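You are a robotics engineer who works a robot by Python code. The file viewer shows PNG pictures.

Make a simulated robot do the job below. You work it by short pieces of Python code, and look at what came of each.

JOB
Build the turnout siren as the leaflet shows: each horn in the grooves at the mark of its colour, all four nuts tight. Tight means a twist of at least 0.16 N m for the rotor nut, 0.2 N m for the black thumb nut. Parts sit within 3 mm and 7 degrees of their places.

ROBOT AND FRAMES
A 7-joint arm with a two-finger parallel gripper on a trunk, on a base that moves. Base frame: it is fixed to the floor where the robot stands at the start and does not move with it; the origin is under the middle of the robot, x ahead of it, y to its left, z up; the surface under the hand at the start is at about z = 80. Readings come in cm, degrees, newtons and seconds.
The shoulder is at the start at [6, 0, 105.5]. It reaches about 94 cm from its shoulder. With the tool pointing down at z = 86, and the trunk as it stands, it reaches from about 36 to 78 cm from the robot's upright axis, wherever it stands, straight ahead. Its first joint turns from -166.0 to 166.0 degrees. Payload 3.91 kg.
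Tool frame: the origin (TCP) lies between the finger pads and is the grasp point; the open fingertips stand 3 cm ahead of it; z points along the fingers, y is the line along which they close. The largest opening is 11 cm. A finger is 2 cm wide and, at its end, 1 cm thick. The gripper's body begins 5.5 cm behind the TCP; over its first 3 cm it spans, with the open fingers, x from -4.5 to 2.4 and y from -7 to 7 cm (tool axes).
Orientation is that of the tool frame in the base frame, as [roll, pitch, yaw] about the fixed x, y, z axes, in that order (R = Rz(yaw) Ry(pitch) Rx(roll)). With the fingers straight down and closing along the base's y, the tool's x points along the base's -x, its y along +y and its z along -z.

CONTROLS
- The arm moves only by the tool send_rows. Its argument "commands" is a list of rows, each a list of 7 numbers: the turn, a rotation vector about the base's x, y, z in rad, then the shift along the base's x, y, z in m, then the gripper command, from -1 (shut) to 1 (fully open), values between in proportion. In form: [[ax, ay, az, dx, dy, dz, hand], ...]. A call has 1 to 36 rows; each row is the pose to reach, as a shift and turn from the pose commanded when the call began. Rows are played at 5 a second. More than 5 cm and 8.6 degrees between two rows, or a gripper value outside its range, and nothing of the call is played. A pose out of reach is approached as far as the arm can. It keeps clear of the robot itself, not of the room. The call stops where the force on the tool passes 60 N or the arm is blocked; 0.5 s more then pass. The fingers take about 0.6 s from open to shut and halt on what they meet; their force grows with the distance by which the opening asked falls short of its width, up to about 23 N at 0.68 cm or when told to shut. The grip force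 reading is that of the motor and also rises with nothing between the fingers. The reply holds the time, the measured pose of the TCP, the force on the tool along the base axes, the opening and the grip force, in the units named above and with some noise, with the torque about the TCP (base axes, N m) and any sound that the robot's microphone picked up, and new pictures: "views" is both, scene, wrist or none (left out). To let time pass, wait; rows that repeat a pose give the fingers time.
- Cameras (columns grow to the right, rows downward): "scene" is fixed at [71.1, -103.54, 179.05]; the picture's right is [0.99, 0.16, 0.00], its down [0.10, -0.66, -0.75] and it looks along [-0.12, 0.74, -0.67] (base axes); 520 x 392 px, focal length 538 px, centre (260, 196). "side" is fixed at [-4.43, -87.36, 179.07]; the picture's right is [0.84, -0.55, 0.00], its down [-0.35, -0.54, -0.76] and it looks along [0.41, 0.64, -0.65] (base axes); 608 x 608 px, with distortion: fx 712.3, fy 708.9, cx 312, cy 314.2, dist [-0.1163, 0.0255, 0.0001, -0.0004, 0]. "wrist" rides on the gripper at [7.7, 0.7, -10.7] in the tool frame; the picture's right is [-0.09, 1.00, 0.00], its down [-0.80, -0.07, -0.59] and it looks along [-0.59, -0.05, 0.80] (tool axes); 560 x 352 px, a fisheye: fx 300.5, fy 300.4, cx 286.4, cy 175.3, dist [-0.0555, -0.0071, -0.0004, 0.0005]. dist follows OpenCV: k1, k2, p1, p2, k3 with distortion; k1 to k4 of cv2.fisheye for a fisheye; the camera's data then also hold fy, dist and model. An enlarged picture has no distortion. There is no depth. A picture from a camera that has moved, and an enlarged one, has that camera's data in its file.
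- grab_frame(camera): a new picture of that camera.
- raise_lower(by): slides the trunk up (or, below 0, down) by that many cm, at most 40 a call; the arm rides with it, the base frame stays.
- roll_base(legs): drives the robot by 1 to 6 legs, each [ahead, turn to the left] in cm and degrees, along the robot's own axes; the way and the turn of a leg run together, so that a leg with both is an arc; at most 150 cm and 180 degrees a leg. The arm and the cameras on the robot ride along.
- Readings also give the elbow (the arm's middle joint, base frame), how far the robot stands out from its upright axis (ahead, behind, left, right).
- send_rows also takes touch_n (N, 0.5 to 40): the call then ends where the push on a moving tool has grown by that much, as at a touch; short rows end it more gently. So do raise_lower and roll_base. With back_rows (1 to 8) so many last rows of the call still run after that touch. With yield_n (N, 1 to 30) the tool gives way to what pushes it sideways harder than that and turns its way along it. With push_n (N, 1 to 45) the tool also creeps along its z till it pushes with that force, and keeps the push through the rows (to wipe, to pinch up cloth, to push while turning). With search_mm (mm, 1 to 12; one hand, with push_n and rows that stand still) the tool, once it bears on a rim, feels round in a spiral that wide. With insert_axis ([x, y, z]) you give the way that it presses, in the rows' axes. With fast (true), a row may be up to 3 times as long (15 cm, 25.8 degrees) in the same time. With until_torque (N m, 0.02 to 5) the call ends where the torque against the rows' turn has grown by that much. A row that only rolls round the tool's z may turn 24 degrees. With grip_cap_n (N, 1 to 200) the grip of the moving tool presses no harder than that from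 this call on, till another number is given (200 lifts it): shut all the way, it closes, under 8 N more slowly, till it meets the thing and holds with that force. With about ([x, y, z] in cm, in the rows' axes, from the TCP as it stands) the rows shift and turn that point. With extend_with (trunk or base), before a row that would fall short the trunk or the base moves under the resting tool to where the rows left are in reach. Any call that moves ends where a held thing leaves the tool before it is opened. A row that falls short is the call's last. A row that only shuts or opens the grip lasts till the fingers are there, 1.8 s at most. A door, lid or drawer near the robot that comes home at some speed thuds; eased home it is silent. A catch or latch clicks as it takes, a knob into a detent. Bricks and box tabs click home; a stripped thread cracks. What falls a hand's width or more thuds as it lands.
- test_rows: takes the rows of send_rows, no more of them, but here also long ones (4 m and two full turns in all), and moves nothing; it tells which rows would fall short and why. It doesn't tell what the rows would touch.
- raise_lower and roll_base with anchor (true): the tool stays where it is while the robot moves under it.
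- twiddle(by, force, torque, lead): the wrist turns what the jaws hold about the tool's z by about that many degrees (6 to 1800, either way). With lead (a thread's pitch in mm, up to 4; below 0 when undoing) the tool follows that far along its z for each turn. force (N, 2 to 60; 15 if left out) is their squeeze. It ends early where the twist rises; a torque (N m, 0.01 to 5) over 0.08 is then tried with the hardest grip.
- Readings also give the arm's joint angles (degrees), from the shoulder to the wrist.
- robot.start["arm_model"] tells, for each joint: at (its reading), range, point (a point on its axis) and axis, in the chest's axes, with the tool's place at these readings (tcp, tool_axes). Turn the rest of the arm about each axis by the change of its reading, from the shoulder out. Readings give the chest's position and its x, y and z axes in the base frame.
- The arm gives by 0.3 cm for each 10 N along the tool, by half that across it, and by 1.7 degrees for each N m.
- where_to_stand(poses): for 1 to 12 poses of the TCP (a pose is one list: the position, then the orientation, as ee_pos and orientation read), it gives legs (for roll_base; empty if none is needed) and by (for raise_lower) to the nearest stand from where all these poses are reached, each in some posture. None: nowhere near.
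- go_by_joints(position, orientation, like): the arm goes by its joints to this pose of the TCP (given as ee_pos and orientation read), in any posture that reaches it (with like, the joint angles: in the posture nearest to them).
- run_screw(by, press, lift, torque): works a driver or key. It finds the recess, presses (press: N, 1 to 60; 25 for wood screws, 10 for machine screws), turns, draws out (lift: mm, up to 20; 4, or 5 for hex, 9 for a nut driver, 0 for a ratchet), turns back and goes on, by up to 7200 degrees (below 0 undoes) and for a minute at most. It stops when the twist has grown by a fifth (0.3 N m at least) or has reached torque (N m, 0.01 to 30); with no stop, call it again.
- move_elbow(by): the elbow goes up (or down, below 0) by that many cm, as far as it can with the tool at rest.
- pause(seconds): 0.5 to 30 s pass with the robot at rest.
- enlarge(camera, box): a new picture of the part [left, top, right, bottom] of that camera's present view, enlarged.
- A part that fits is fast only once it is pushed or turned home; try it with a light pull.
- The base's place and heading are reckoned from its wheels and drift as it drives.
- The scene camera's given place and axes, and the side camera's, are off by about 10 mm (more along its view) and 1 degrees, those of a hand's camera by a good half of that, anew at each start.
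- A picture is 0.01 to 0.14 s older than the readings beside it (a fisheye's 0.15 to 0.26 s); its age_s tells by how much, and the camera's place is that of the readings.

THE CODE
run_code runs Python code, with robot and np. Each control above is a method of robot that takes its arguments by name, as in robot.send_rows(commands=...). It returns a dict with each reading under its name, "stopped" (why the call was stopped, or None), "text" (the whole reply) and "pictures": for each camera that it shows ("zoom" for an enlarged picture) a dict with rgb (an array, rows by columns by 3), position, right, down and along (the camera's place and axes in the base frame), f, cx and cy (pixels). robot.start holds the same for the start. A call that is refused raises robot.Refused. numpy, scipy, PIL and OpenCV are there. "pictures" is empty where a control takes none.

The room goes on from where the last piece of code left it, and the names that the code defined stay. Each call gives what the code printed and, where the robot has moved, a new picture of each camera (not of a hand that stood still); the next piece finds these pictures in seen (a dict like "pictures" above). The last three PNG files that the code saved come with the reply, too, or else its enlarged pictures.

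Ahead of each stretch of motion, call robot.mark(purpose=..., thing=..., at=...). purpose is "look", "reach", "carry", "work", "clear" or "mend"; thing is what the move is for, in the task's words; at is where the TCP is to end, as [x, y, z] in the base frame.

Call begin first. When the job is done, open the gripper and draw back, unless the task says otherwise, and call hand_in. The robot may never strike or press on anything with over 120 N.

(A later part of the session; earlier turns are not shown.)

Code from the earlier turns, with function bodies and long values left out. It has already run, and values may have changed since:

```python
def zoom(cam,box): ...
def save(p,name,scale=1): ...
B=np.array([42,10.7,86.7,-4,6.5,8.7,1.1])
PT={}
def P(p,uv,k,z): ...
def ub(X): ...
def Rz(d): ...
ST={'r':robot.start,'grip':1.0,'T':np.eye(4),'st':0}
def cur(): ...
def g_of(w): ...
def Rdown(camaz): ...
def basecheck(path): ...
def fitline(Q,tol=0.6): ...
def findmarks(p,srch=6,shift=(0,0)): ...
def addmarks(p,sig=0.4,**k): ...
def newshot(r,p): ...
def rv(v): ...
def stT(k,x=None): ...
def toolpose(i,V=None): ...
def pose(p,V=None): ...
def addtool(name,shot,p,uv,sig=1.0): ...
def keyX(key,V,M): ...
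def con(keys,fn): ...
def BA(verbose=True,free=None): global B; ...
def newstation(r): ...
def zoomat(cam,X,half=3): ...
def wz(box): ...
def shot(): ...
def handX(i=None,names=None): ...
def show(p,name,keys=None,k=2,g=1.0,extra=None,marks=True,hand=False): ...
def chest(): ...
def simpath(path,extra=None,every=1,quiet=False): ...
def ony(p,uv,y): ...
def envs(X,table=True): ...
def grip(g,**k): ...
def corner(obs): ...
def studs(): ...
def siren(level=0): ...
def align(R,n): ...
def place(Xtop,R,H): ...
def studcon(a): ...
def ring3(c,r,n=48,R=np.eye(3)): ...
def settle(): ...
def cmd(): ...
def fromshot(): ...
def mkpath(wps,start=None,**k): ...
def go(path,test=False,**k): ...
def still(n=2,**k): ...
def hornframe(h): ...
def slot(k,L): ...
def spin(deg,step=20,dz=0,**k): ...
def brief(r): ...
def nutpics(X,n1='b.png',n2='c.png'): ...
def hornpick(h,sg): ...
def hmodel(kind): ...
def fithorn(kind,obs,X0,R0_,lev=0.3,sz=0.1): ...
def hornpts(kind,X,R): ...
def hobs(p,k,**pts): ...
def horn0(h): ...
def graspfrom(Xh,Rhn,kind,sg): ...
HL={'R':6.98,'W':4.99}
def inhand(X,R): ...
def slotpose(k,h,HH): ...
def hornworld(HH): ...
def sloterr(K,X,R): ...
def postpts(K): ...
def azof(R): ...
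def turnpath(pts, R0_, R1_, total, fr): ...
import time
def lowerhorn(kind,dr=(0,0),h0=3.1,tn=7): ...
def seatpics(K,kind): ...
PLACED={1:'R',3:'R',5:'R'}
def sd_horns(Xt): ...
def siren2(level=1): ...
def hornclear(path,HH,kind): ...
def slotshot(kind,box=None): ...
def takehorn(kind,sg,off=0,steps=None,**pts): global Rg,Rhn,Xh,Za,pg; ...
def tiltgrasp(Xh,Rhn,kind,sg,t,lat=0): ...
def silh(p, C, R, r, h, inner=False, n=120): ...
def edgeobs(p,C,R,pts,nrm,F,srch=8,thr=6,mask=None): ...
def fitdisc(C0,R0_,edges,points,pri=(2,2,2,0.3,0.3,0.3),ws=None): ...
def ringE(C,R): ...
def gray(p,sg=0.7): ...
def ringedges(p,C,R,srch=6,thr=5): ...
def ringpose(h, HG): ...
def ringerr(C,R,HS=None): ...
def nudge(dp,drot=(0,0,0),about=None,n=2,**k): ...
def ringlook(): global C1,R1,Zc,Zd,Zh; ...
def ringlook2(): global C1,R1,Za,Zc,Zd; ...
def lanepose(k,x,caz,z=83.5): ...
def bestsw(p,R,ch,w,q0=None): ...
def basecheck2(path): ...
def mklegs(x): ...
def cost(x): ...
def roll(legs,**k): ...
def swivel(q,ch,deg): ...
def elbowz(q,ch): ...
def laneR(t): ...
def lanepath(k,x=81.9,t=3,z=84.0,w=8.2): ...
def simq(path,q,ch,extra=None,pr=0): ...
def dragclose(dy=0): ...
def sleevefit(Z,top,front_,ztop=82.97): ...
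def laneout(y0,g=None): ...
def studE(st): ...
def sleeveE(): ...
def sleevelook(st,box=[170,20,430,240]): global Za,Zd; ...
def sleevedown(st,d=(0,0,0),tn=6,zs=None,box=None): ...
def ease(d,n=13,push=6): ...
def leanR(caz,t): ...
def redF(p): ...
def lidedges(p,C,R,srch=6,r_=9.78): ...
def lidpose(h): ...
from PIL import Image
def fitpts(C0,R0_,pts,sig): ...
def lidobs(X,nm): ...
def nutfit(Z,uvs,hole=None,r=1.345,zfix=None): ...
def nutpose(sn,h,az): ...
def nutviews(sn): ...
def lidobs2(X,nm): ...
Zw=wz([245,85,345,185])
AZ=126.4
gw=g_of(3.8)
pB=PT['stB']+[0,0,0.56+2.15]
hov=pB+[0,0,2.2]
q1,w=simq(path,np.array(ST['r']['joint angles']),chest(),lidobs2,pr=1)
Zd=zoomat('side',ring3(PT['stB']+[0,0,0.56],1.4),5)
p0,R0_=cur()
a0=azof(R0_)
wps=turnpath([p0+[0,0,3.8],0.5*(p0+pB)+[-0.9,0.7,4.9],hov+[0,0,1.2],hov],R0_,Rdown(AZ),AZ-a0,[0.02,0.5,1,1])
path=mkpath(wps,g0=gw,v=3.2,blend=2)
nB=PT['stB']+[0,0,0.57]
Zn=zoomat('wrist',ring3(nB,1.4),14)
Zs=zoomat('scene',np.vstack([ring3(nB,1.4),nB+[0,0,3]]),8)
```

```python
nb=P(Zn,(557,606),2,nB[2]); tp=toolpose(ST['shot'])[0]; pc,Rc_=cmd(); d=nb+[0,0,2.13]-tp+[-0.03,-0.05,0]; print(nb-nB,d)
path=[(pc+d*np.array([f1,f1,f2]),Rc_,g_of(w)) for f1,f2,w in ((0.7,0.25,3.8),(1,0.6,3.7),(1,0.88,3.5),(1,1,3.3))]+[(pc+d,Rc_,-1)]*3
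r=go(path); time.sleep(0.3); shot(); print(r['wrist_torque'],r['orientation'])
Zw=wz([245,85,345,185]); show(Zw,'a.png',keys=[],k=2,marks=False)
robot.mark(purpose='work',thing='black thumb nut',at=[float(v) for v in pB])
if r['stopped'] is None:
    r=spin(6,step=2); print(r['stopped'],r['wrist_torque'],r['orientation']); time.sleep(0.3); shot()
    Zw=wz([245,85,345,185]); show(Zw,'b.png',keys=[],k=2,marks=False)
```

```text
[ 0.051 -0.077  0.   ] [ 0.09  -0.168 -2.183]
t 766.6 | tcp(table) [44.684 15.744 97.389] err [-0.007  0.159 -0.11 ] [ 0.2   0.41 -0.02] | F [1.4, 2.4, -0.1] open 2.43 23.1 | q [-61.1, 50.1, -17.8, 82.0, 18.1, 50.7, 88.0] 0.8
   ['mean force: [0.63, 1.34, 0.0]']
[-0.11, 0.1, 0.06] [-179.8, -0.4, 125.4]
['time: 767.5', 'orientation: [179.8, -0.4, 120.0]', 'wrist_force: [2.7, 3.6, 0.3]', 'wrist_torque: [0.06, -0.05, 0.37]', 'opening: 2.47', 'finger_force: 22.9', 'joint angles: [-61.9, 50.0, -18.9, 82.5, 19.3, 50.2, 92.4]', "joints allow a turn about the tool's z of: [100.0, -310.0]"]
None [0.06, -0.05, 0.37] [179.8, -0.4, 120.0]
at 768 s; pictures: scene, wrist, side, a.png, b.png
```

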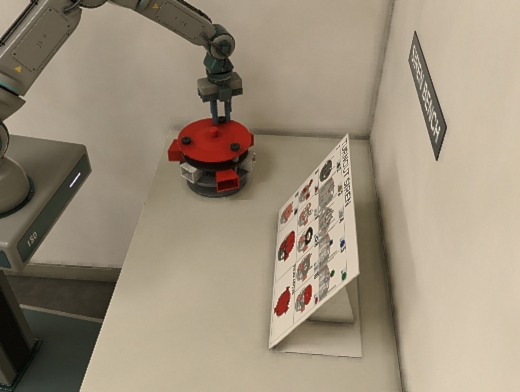

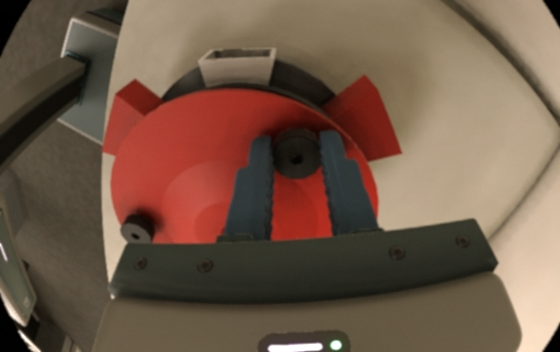

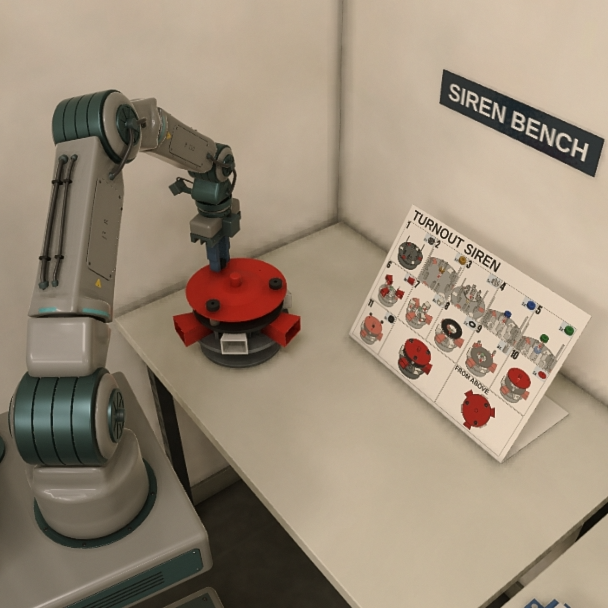

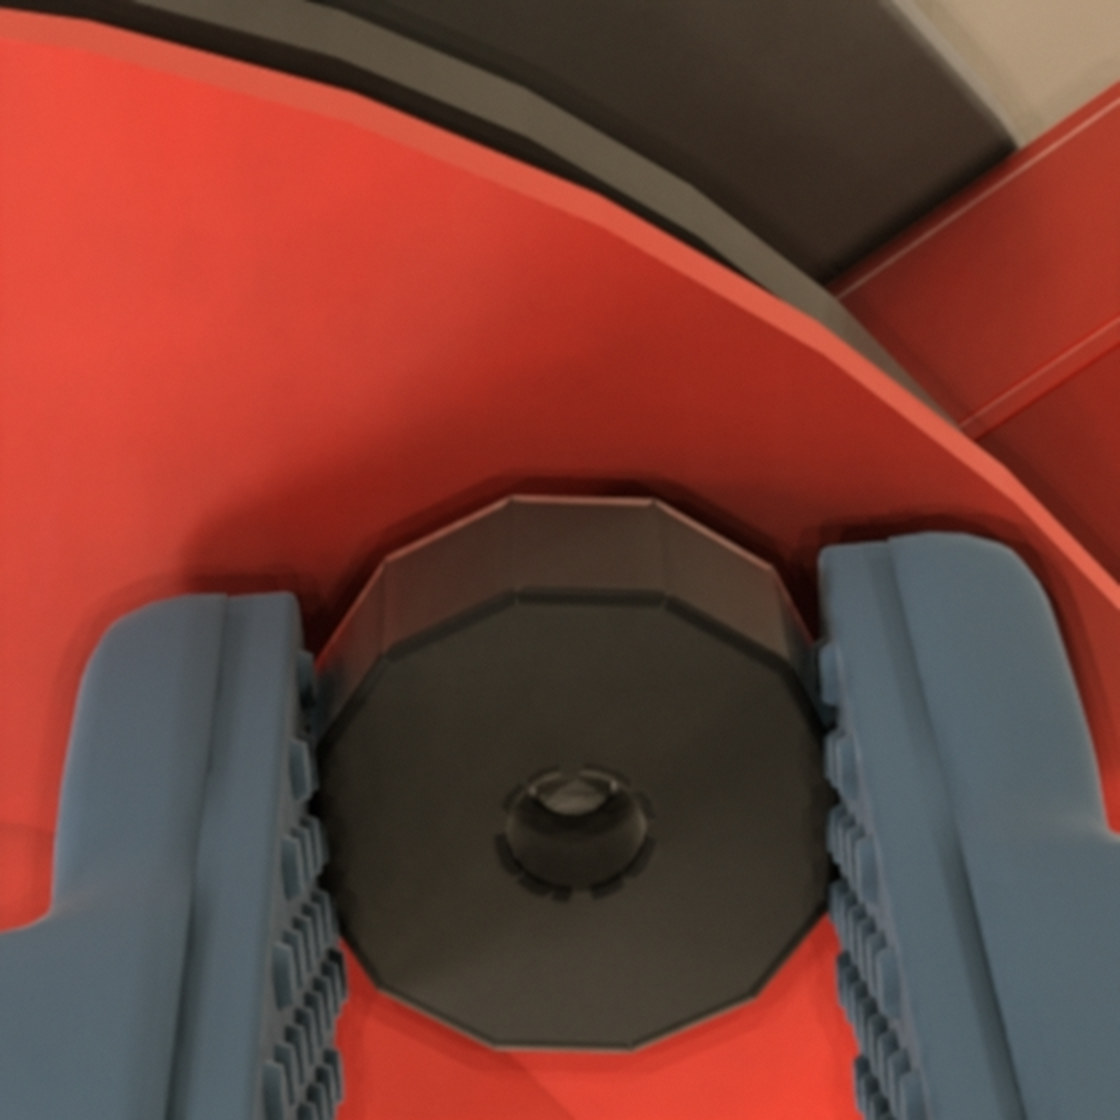

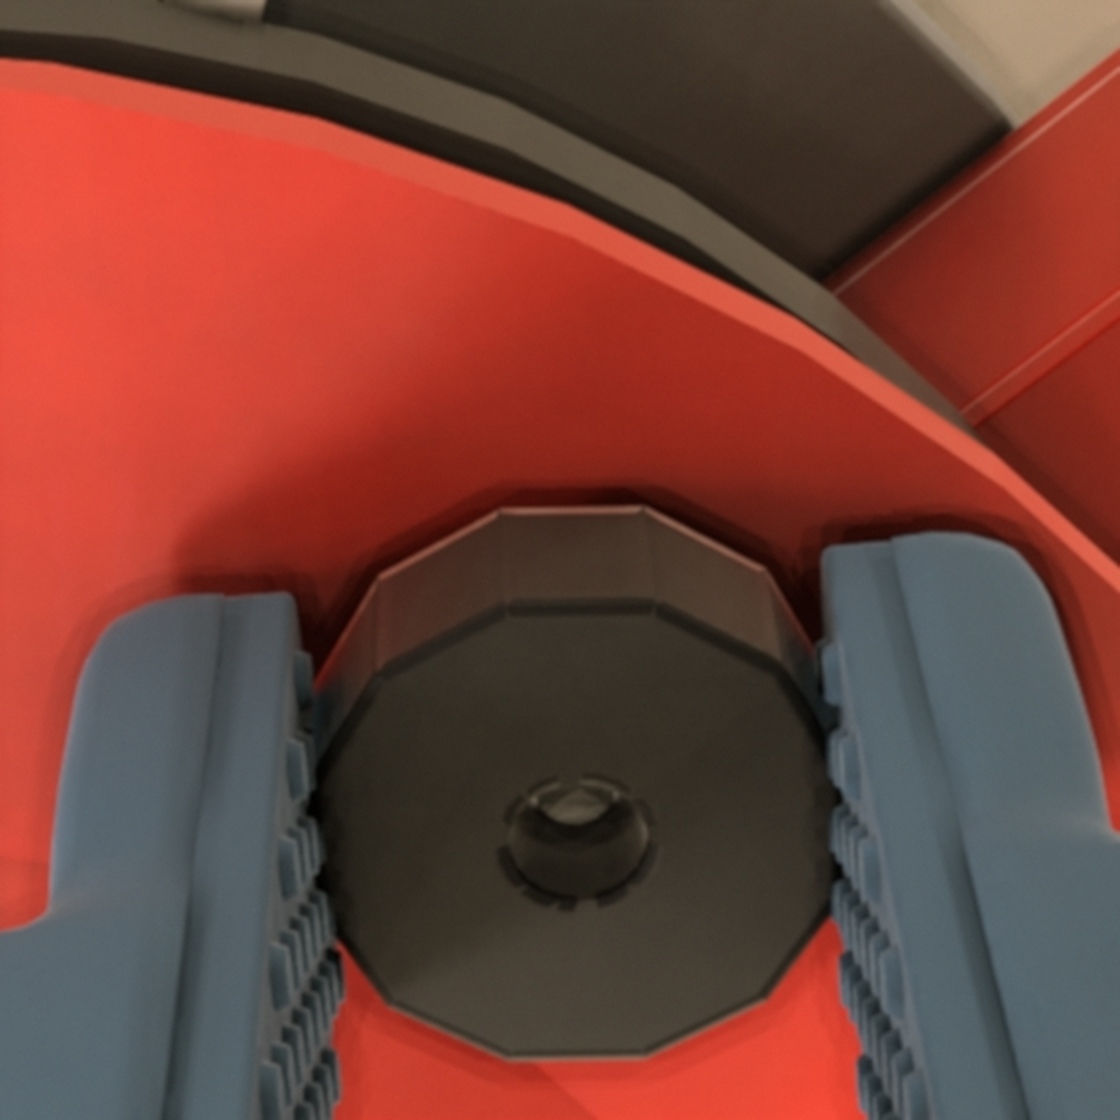

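```python
p0,R0_=cur(); pe=ub(np.array([27.0,3.0,111.0]))
robot.mark(purpose='clear',thing='turnout siren',at=[float(v) for v in pe])
r=grip(g_of(3.9)); ST['cmd']=None; p0,R0_=cur()
path=mkpath([(p0+[0,0,6.5],R0_,g_of(4.2)),(pe,Rz(20)@R0_,1.0)],g0=g_of(3.9),v=3.8,blend=3)
q1,w=simq(path,np.array(ST['r']['joint angles']),chest(),lidobs2); print(len(path),w)
if min(v for k,v in w)>0.3:
    r=go(path); time.sleep(0.4); shot()
Zs=zoom('scene',[160,108,270,204]); save(Zs['rgb'],'a.png') if False else show(Zs,'a.png',keys=[],k=2,marks=False)
Zd=zoom('side',[168,245,308,375]); show(Zd,'b.png',keys=[],k=2,marks=False)
Zl=zoom('side',[345,300,535,465]); show(Zl,'c.png',keys=[],k=2,marks=False)
```

```text
t 768.5 None open 3.99 0.0 F [0.1, 0.0, 0.6] [44.599 15.659 97.449] []
11 [('fing-nutstB', 0.61), ('fing-lid', 1.2), ('fing-stB', 1.69), ('fing-knob', 4.11)]
t 771.7 | tcp(table) [ 27.155   2.808 110.935] err [ 0.169 -0.179 -0.065] [-0.15  0.13 -0.9 ] | F [0.1, -0.2, -0.5] open 10.78 0.1 | q [-71.2, 10.6, -19.7, 122.9, 5.5, 47.2, 84.3] 0.8
at 772 s; pictures: scene, wrist, side, a.png, b.png, c.png
```

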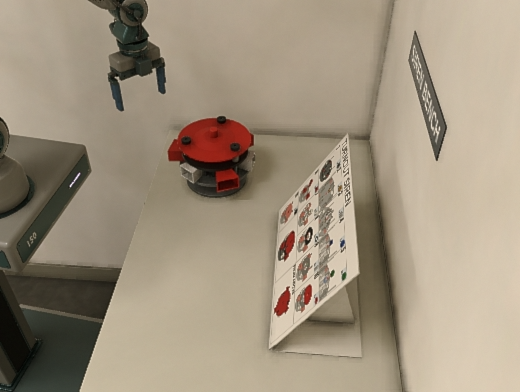

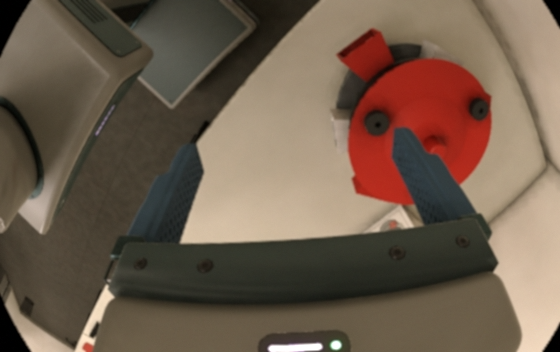

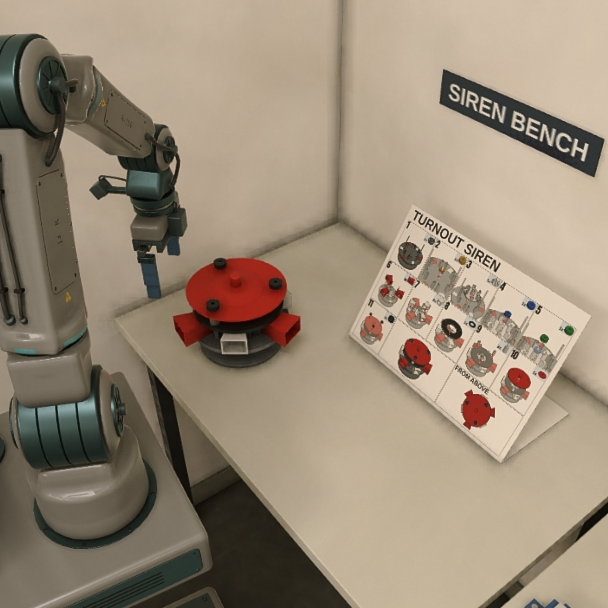

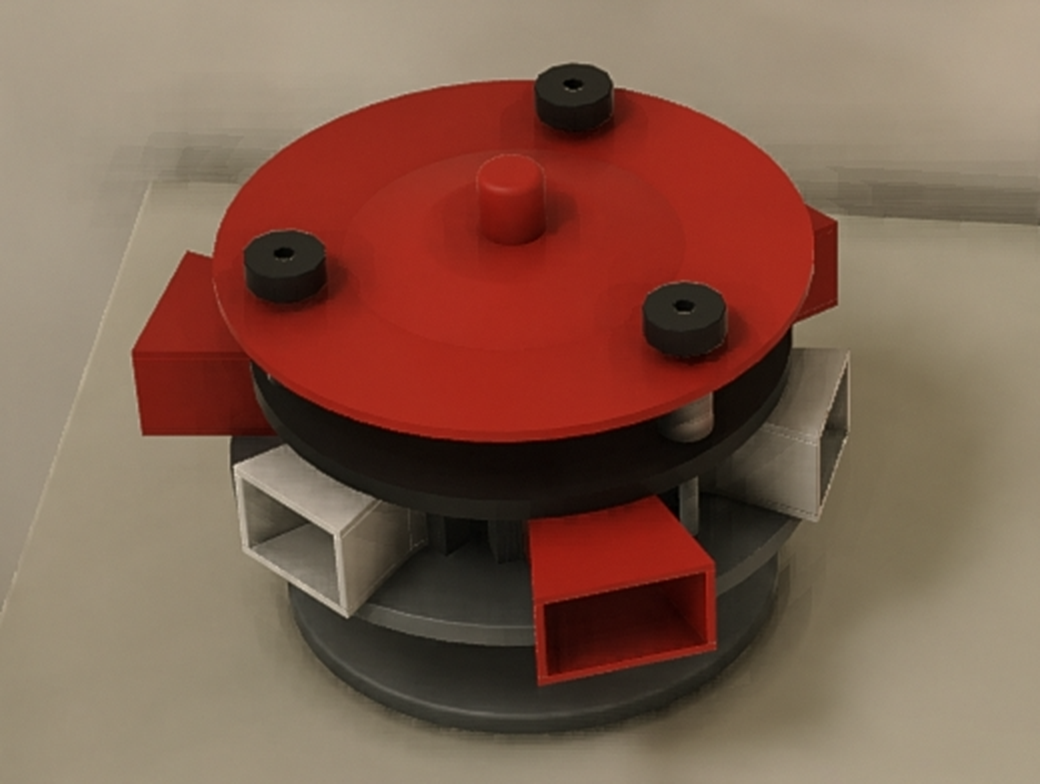

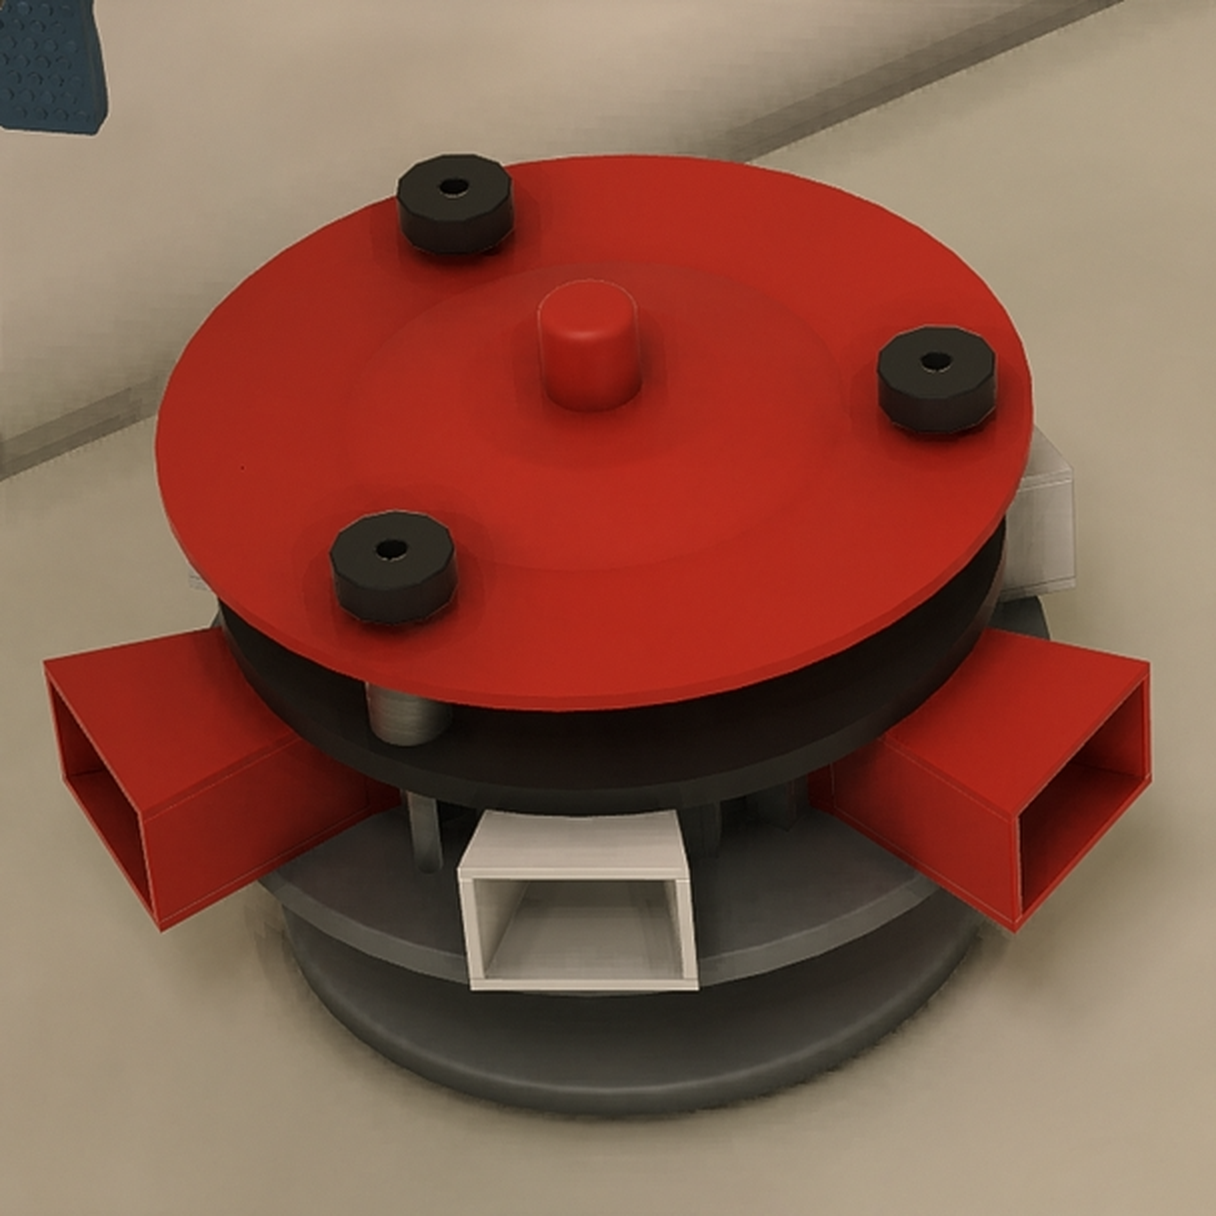

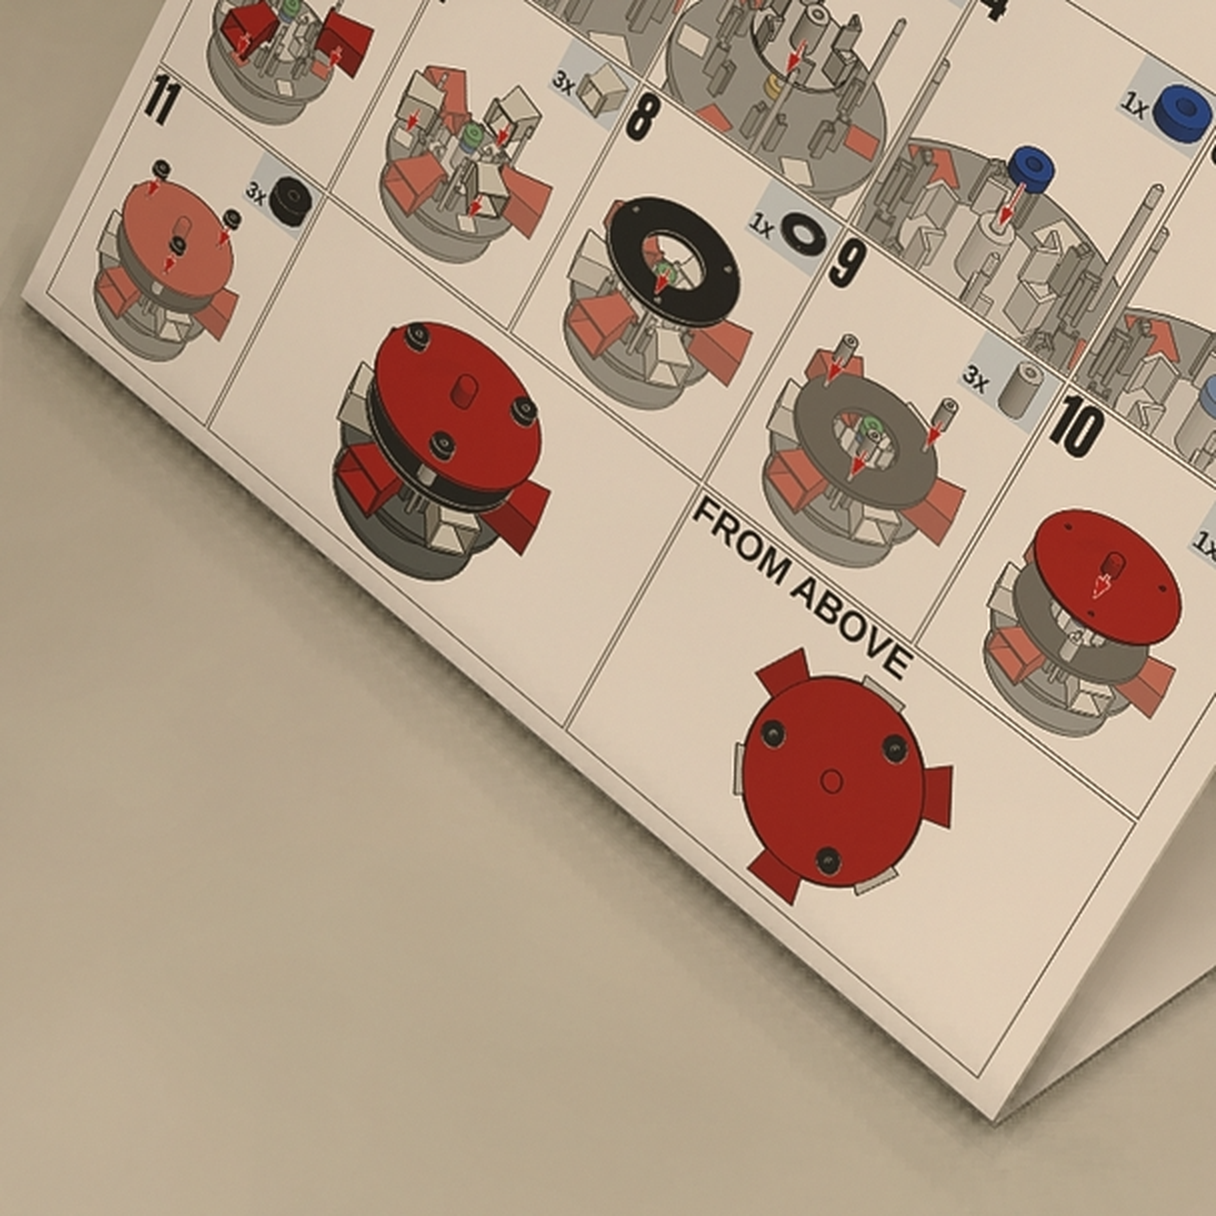

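```python
Za=zoom('side',[358,308,402,352]); Zb=zoom('side',[396,340,438,382])
Image.fromarray(np.hstack([Za['rgb'],Zb['rgb']])).resize((1600,800),Image.LANCZOS).save('a.png')
ex=[]
for k,kind in PLACED.items():
    m=2.915 if kind=='R' else 2.49
    for sy in (-1,1):
        for zz in (0.0,3.55): ex.append(B[:3]+Rz(B[3]+60*k)@np.array([5.59+HL[kind],sy*m,zz]))
ex=np.array(ex+[PT[k]+[0,0,0.56] for k in ('stA','stB','stC')])
show(Zs,'b.png',keys=[],k=2,marks=False,extra=ex); show(Zd,'c.png',keys=[],k=2,marks=False,extra=ex); print(PLACED)
```

```text
{1: 'R', 3: 'R', 5: 'R', 4: 'W', 0: 'W', 2: 'W'}
at 772 s; pictures: a.png, b.png, c.png
```

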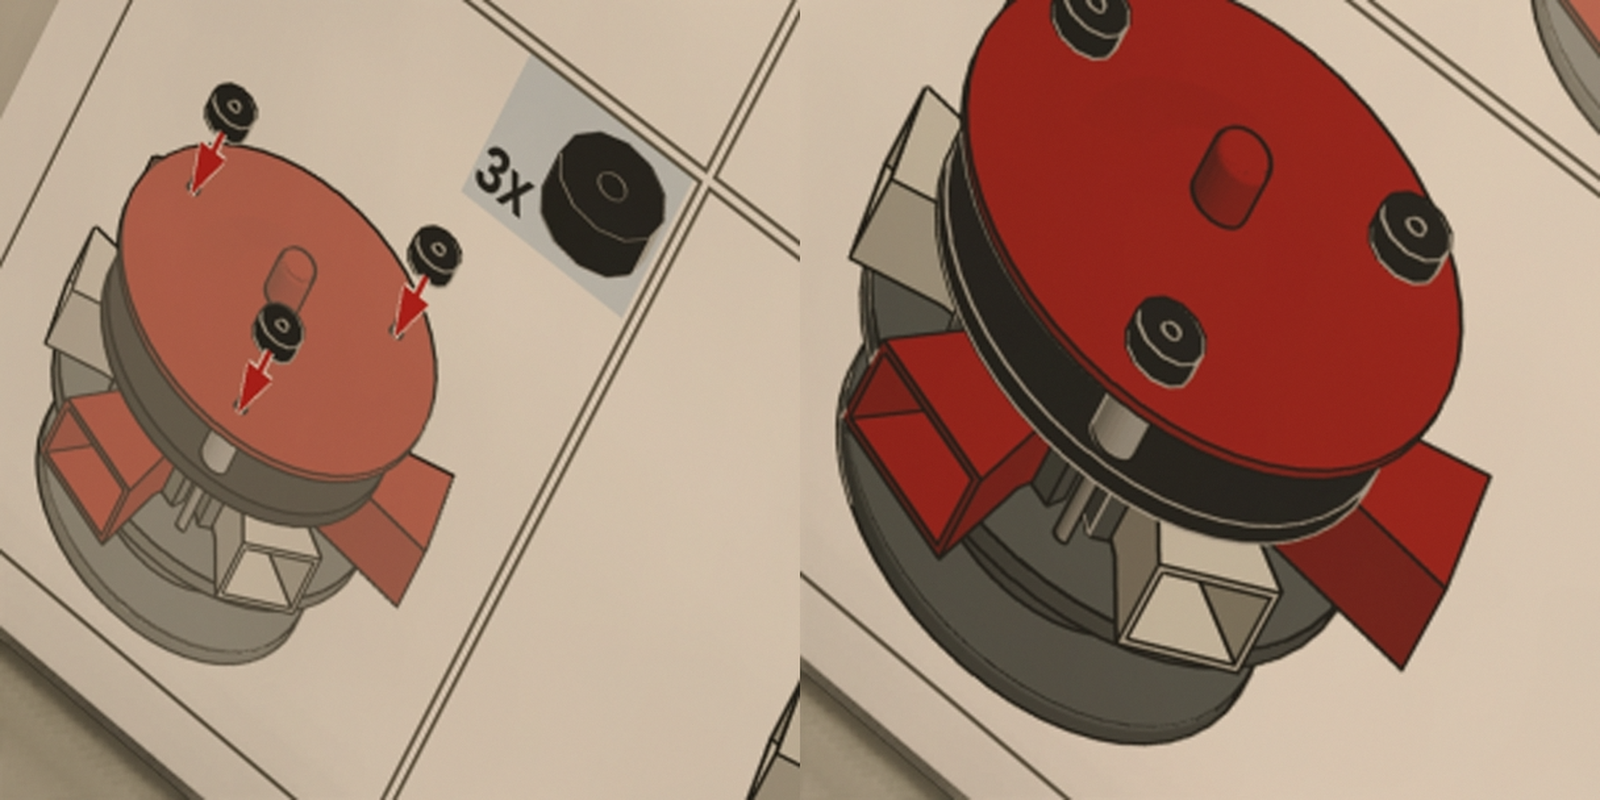

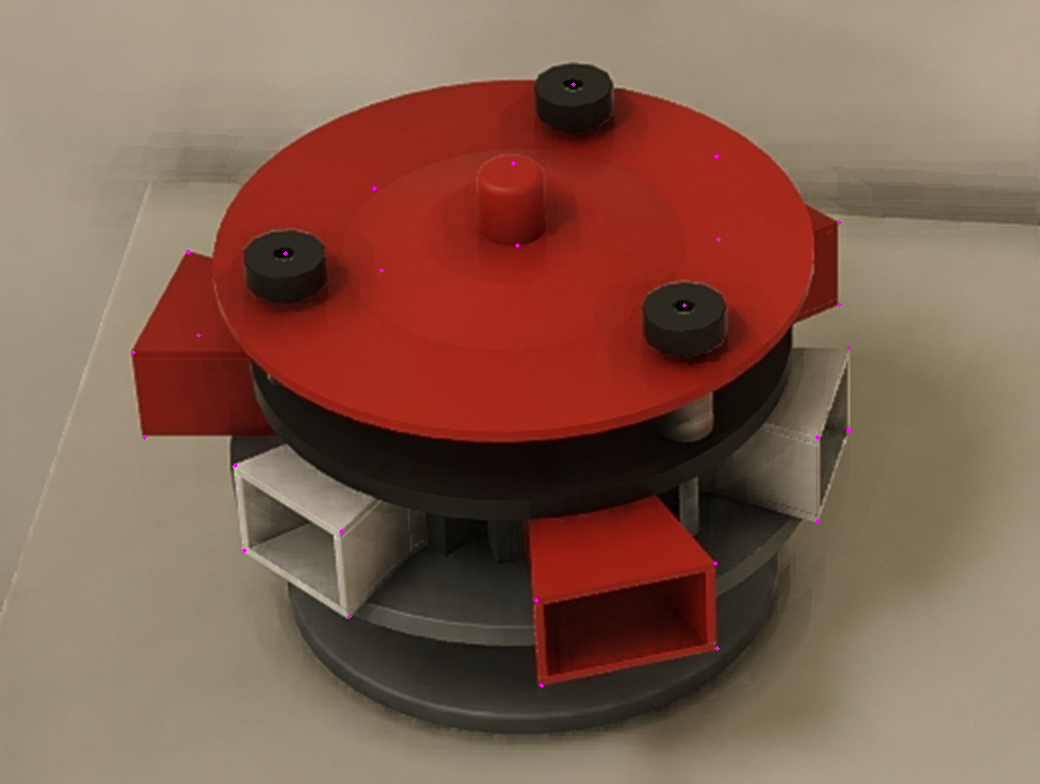

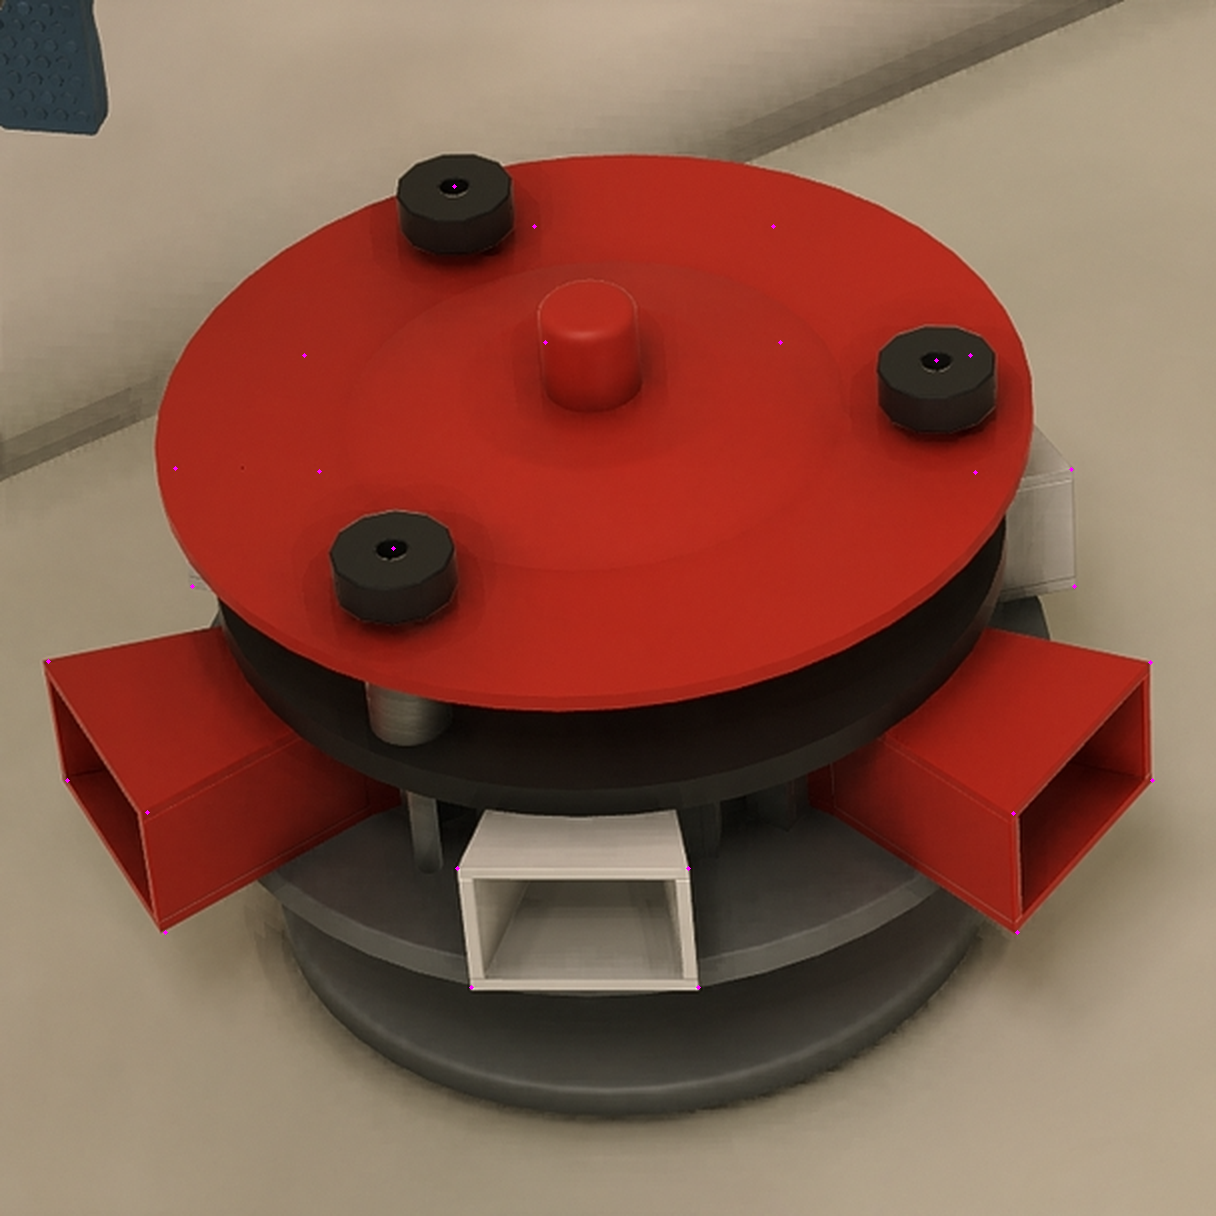

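Request:
hand_in()

```text
Handed in.
```

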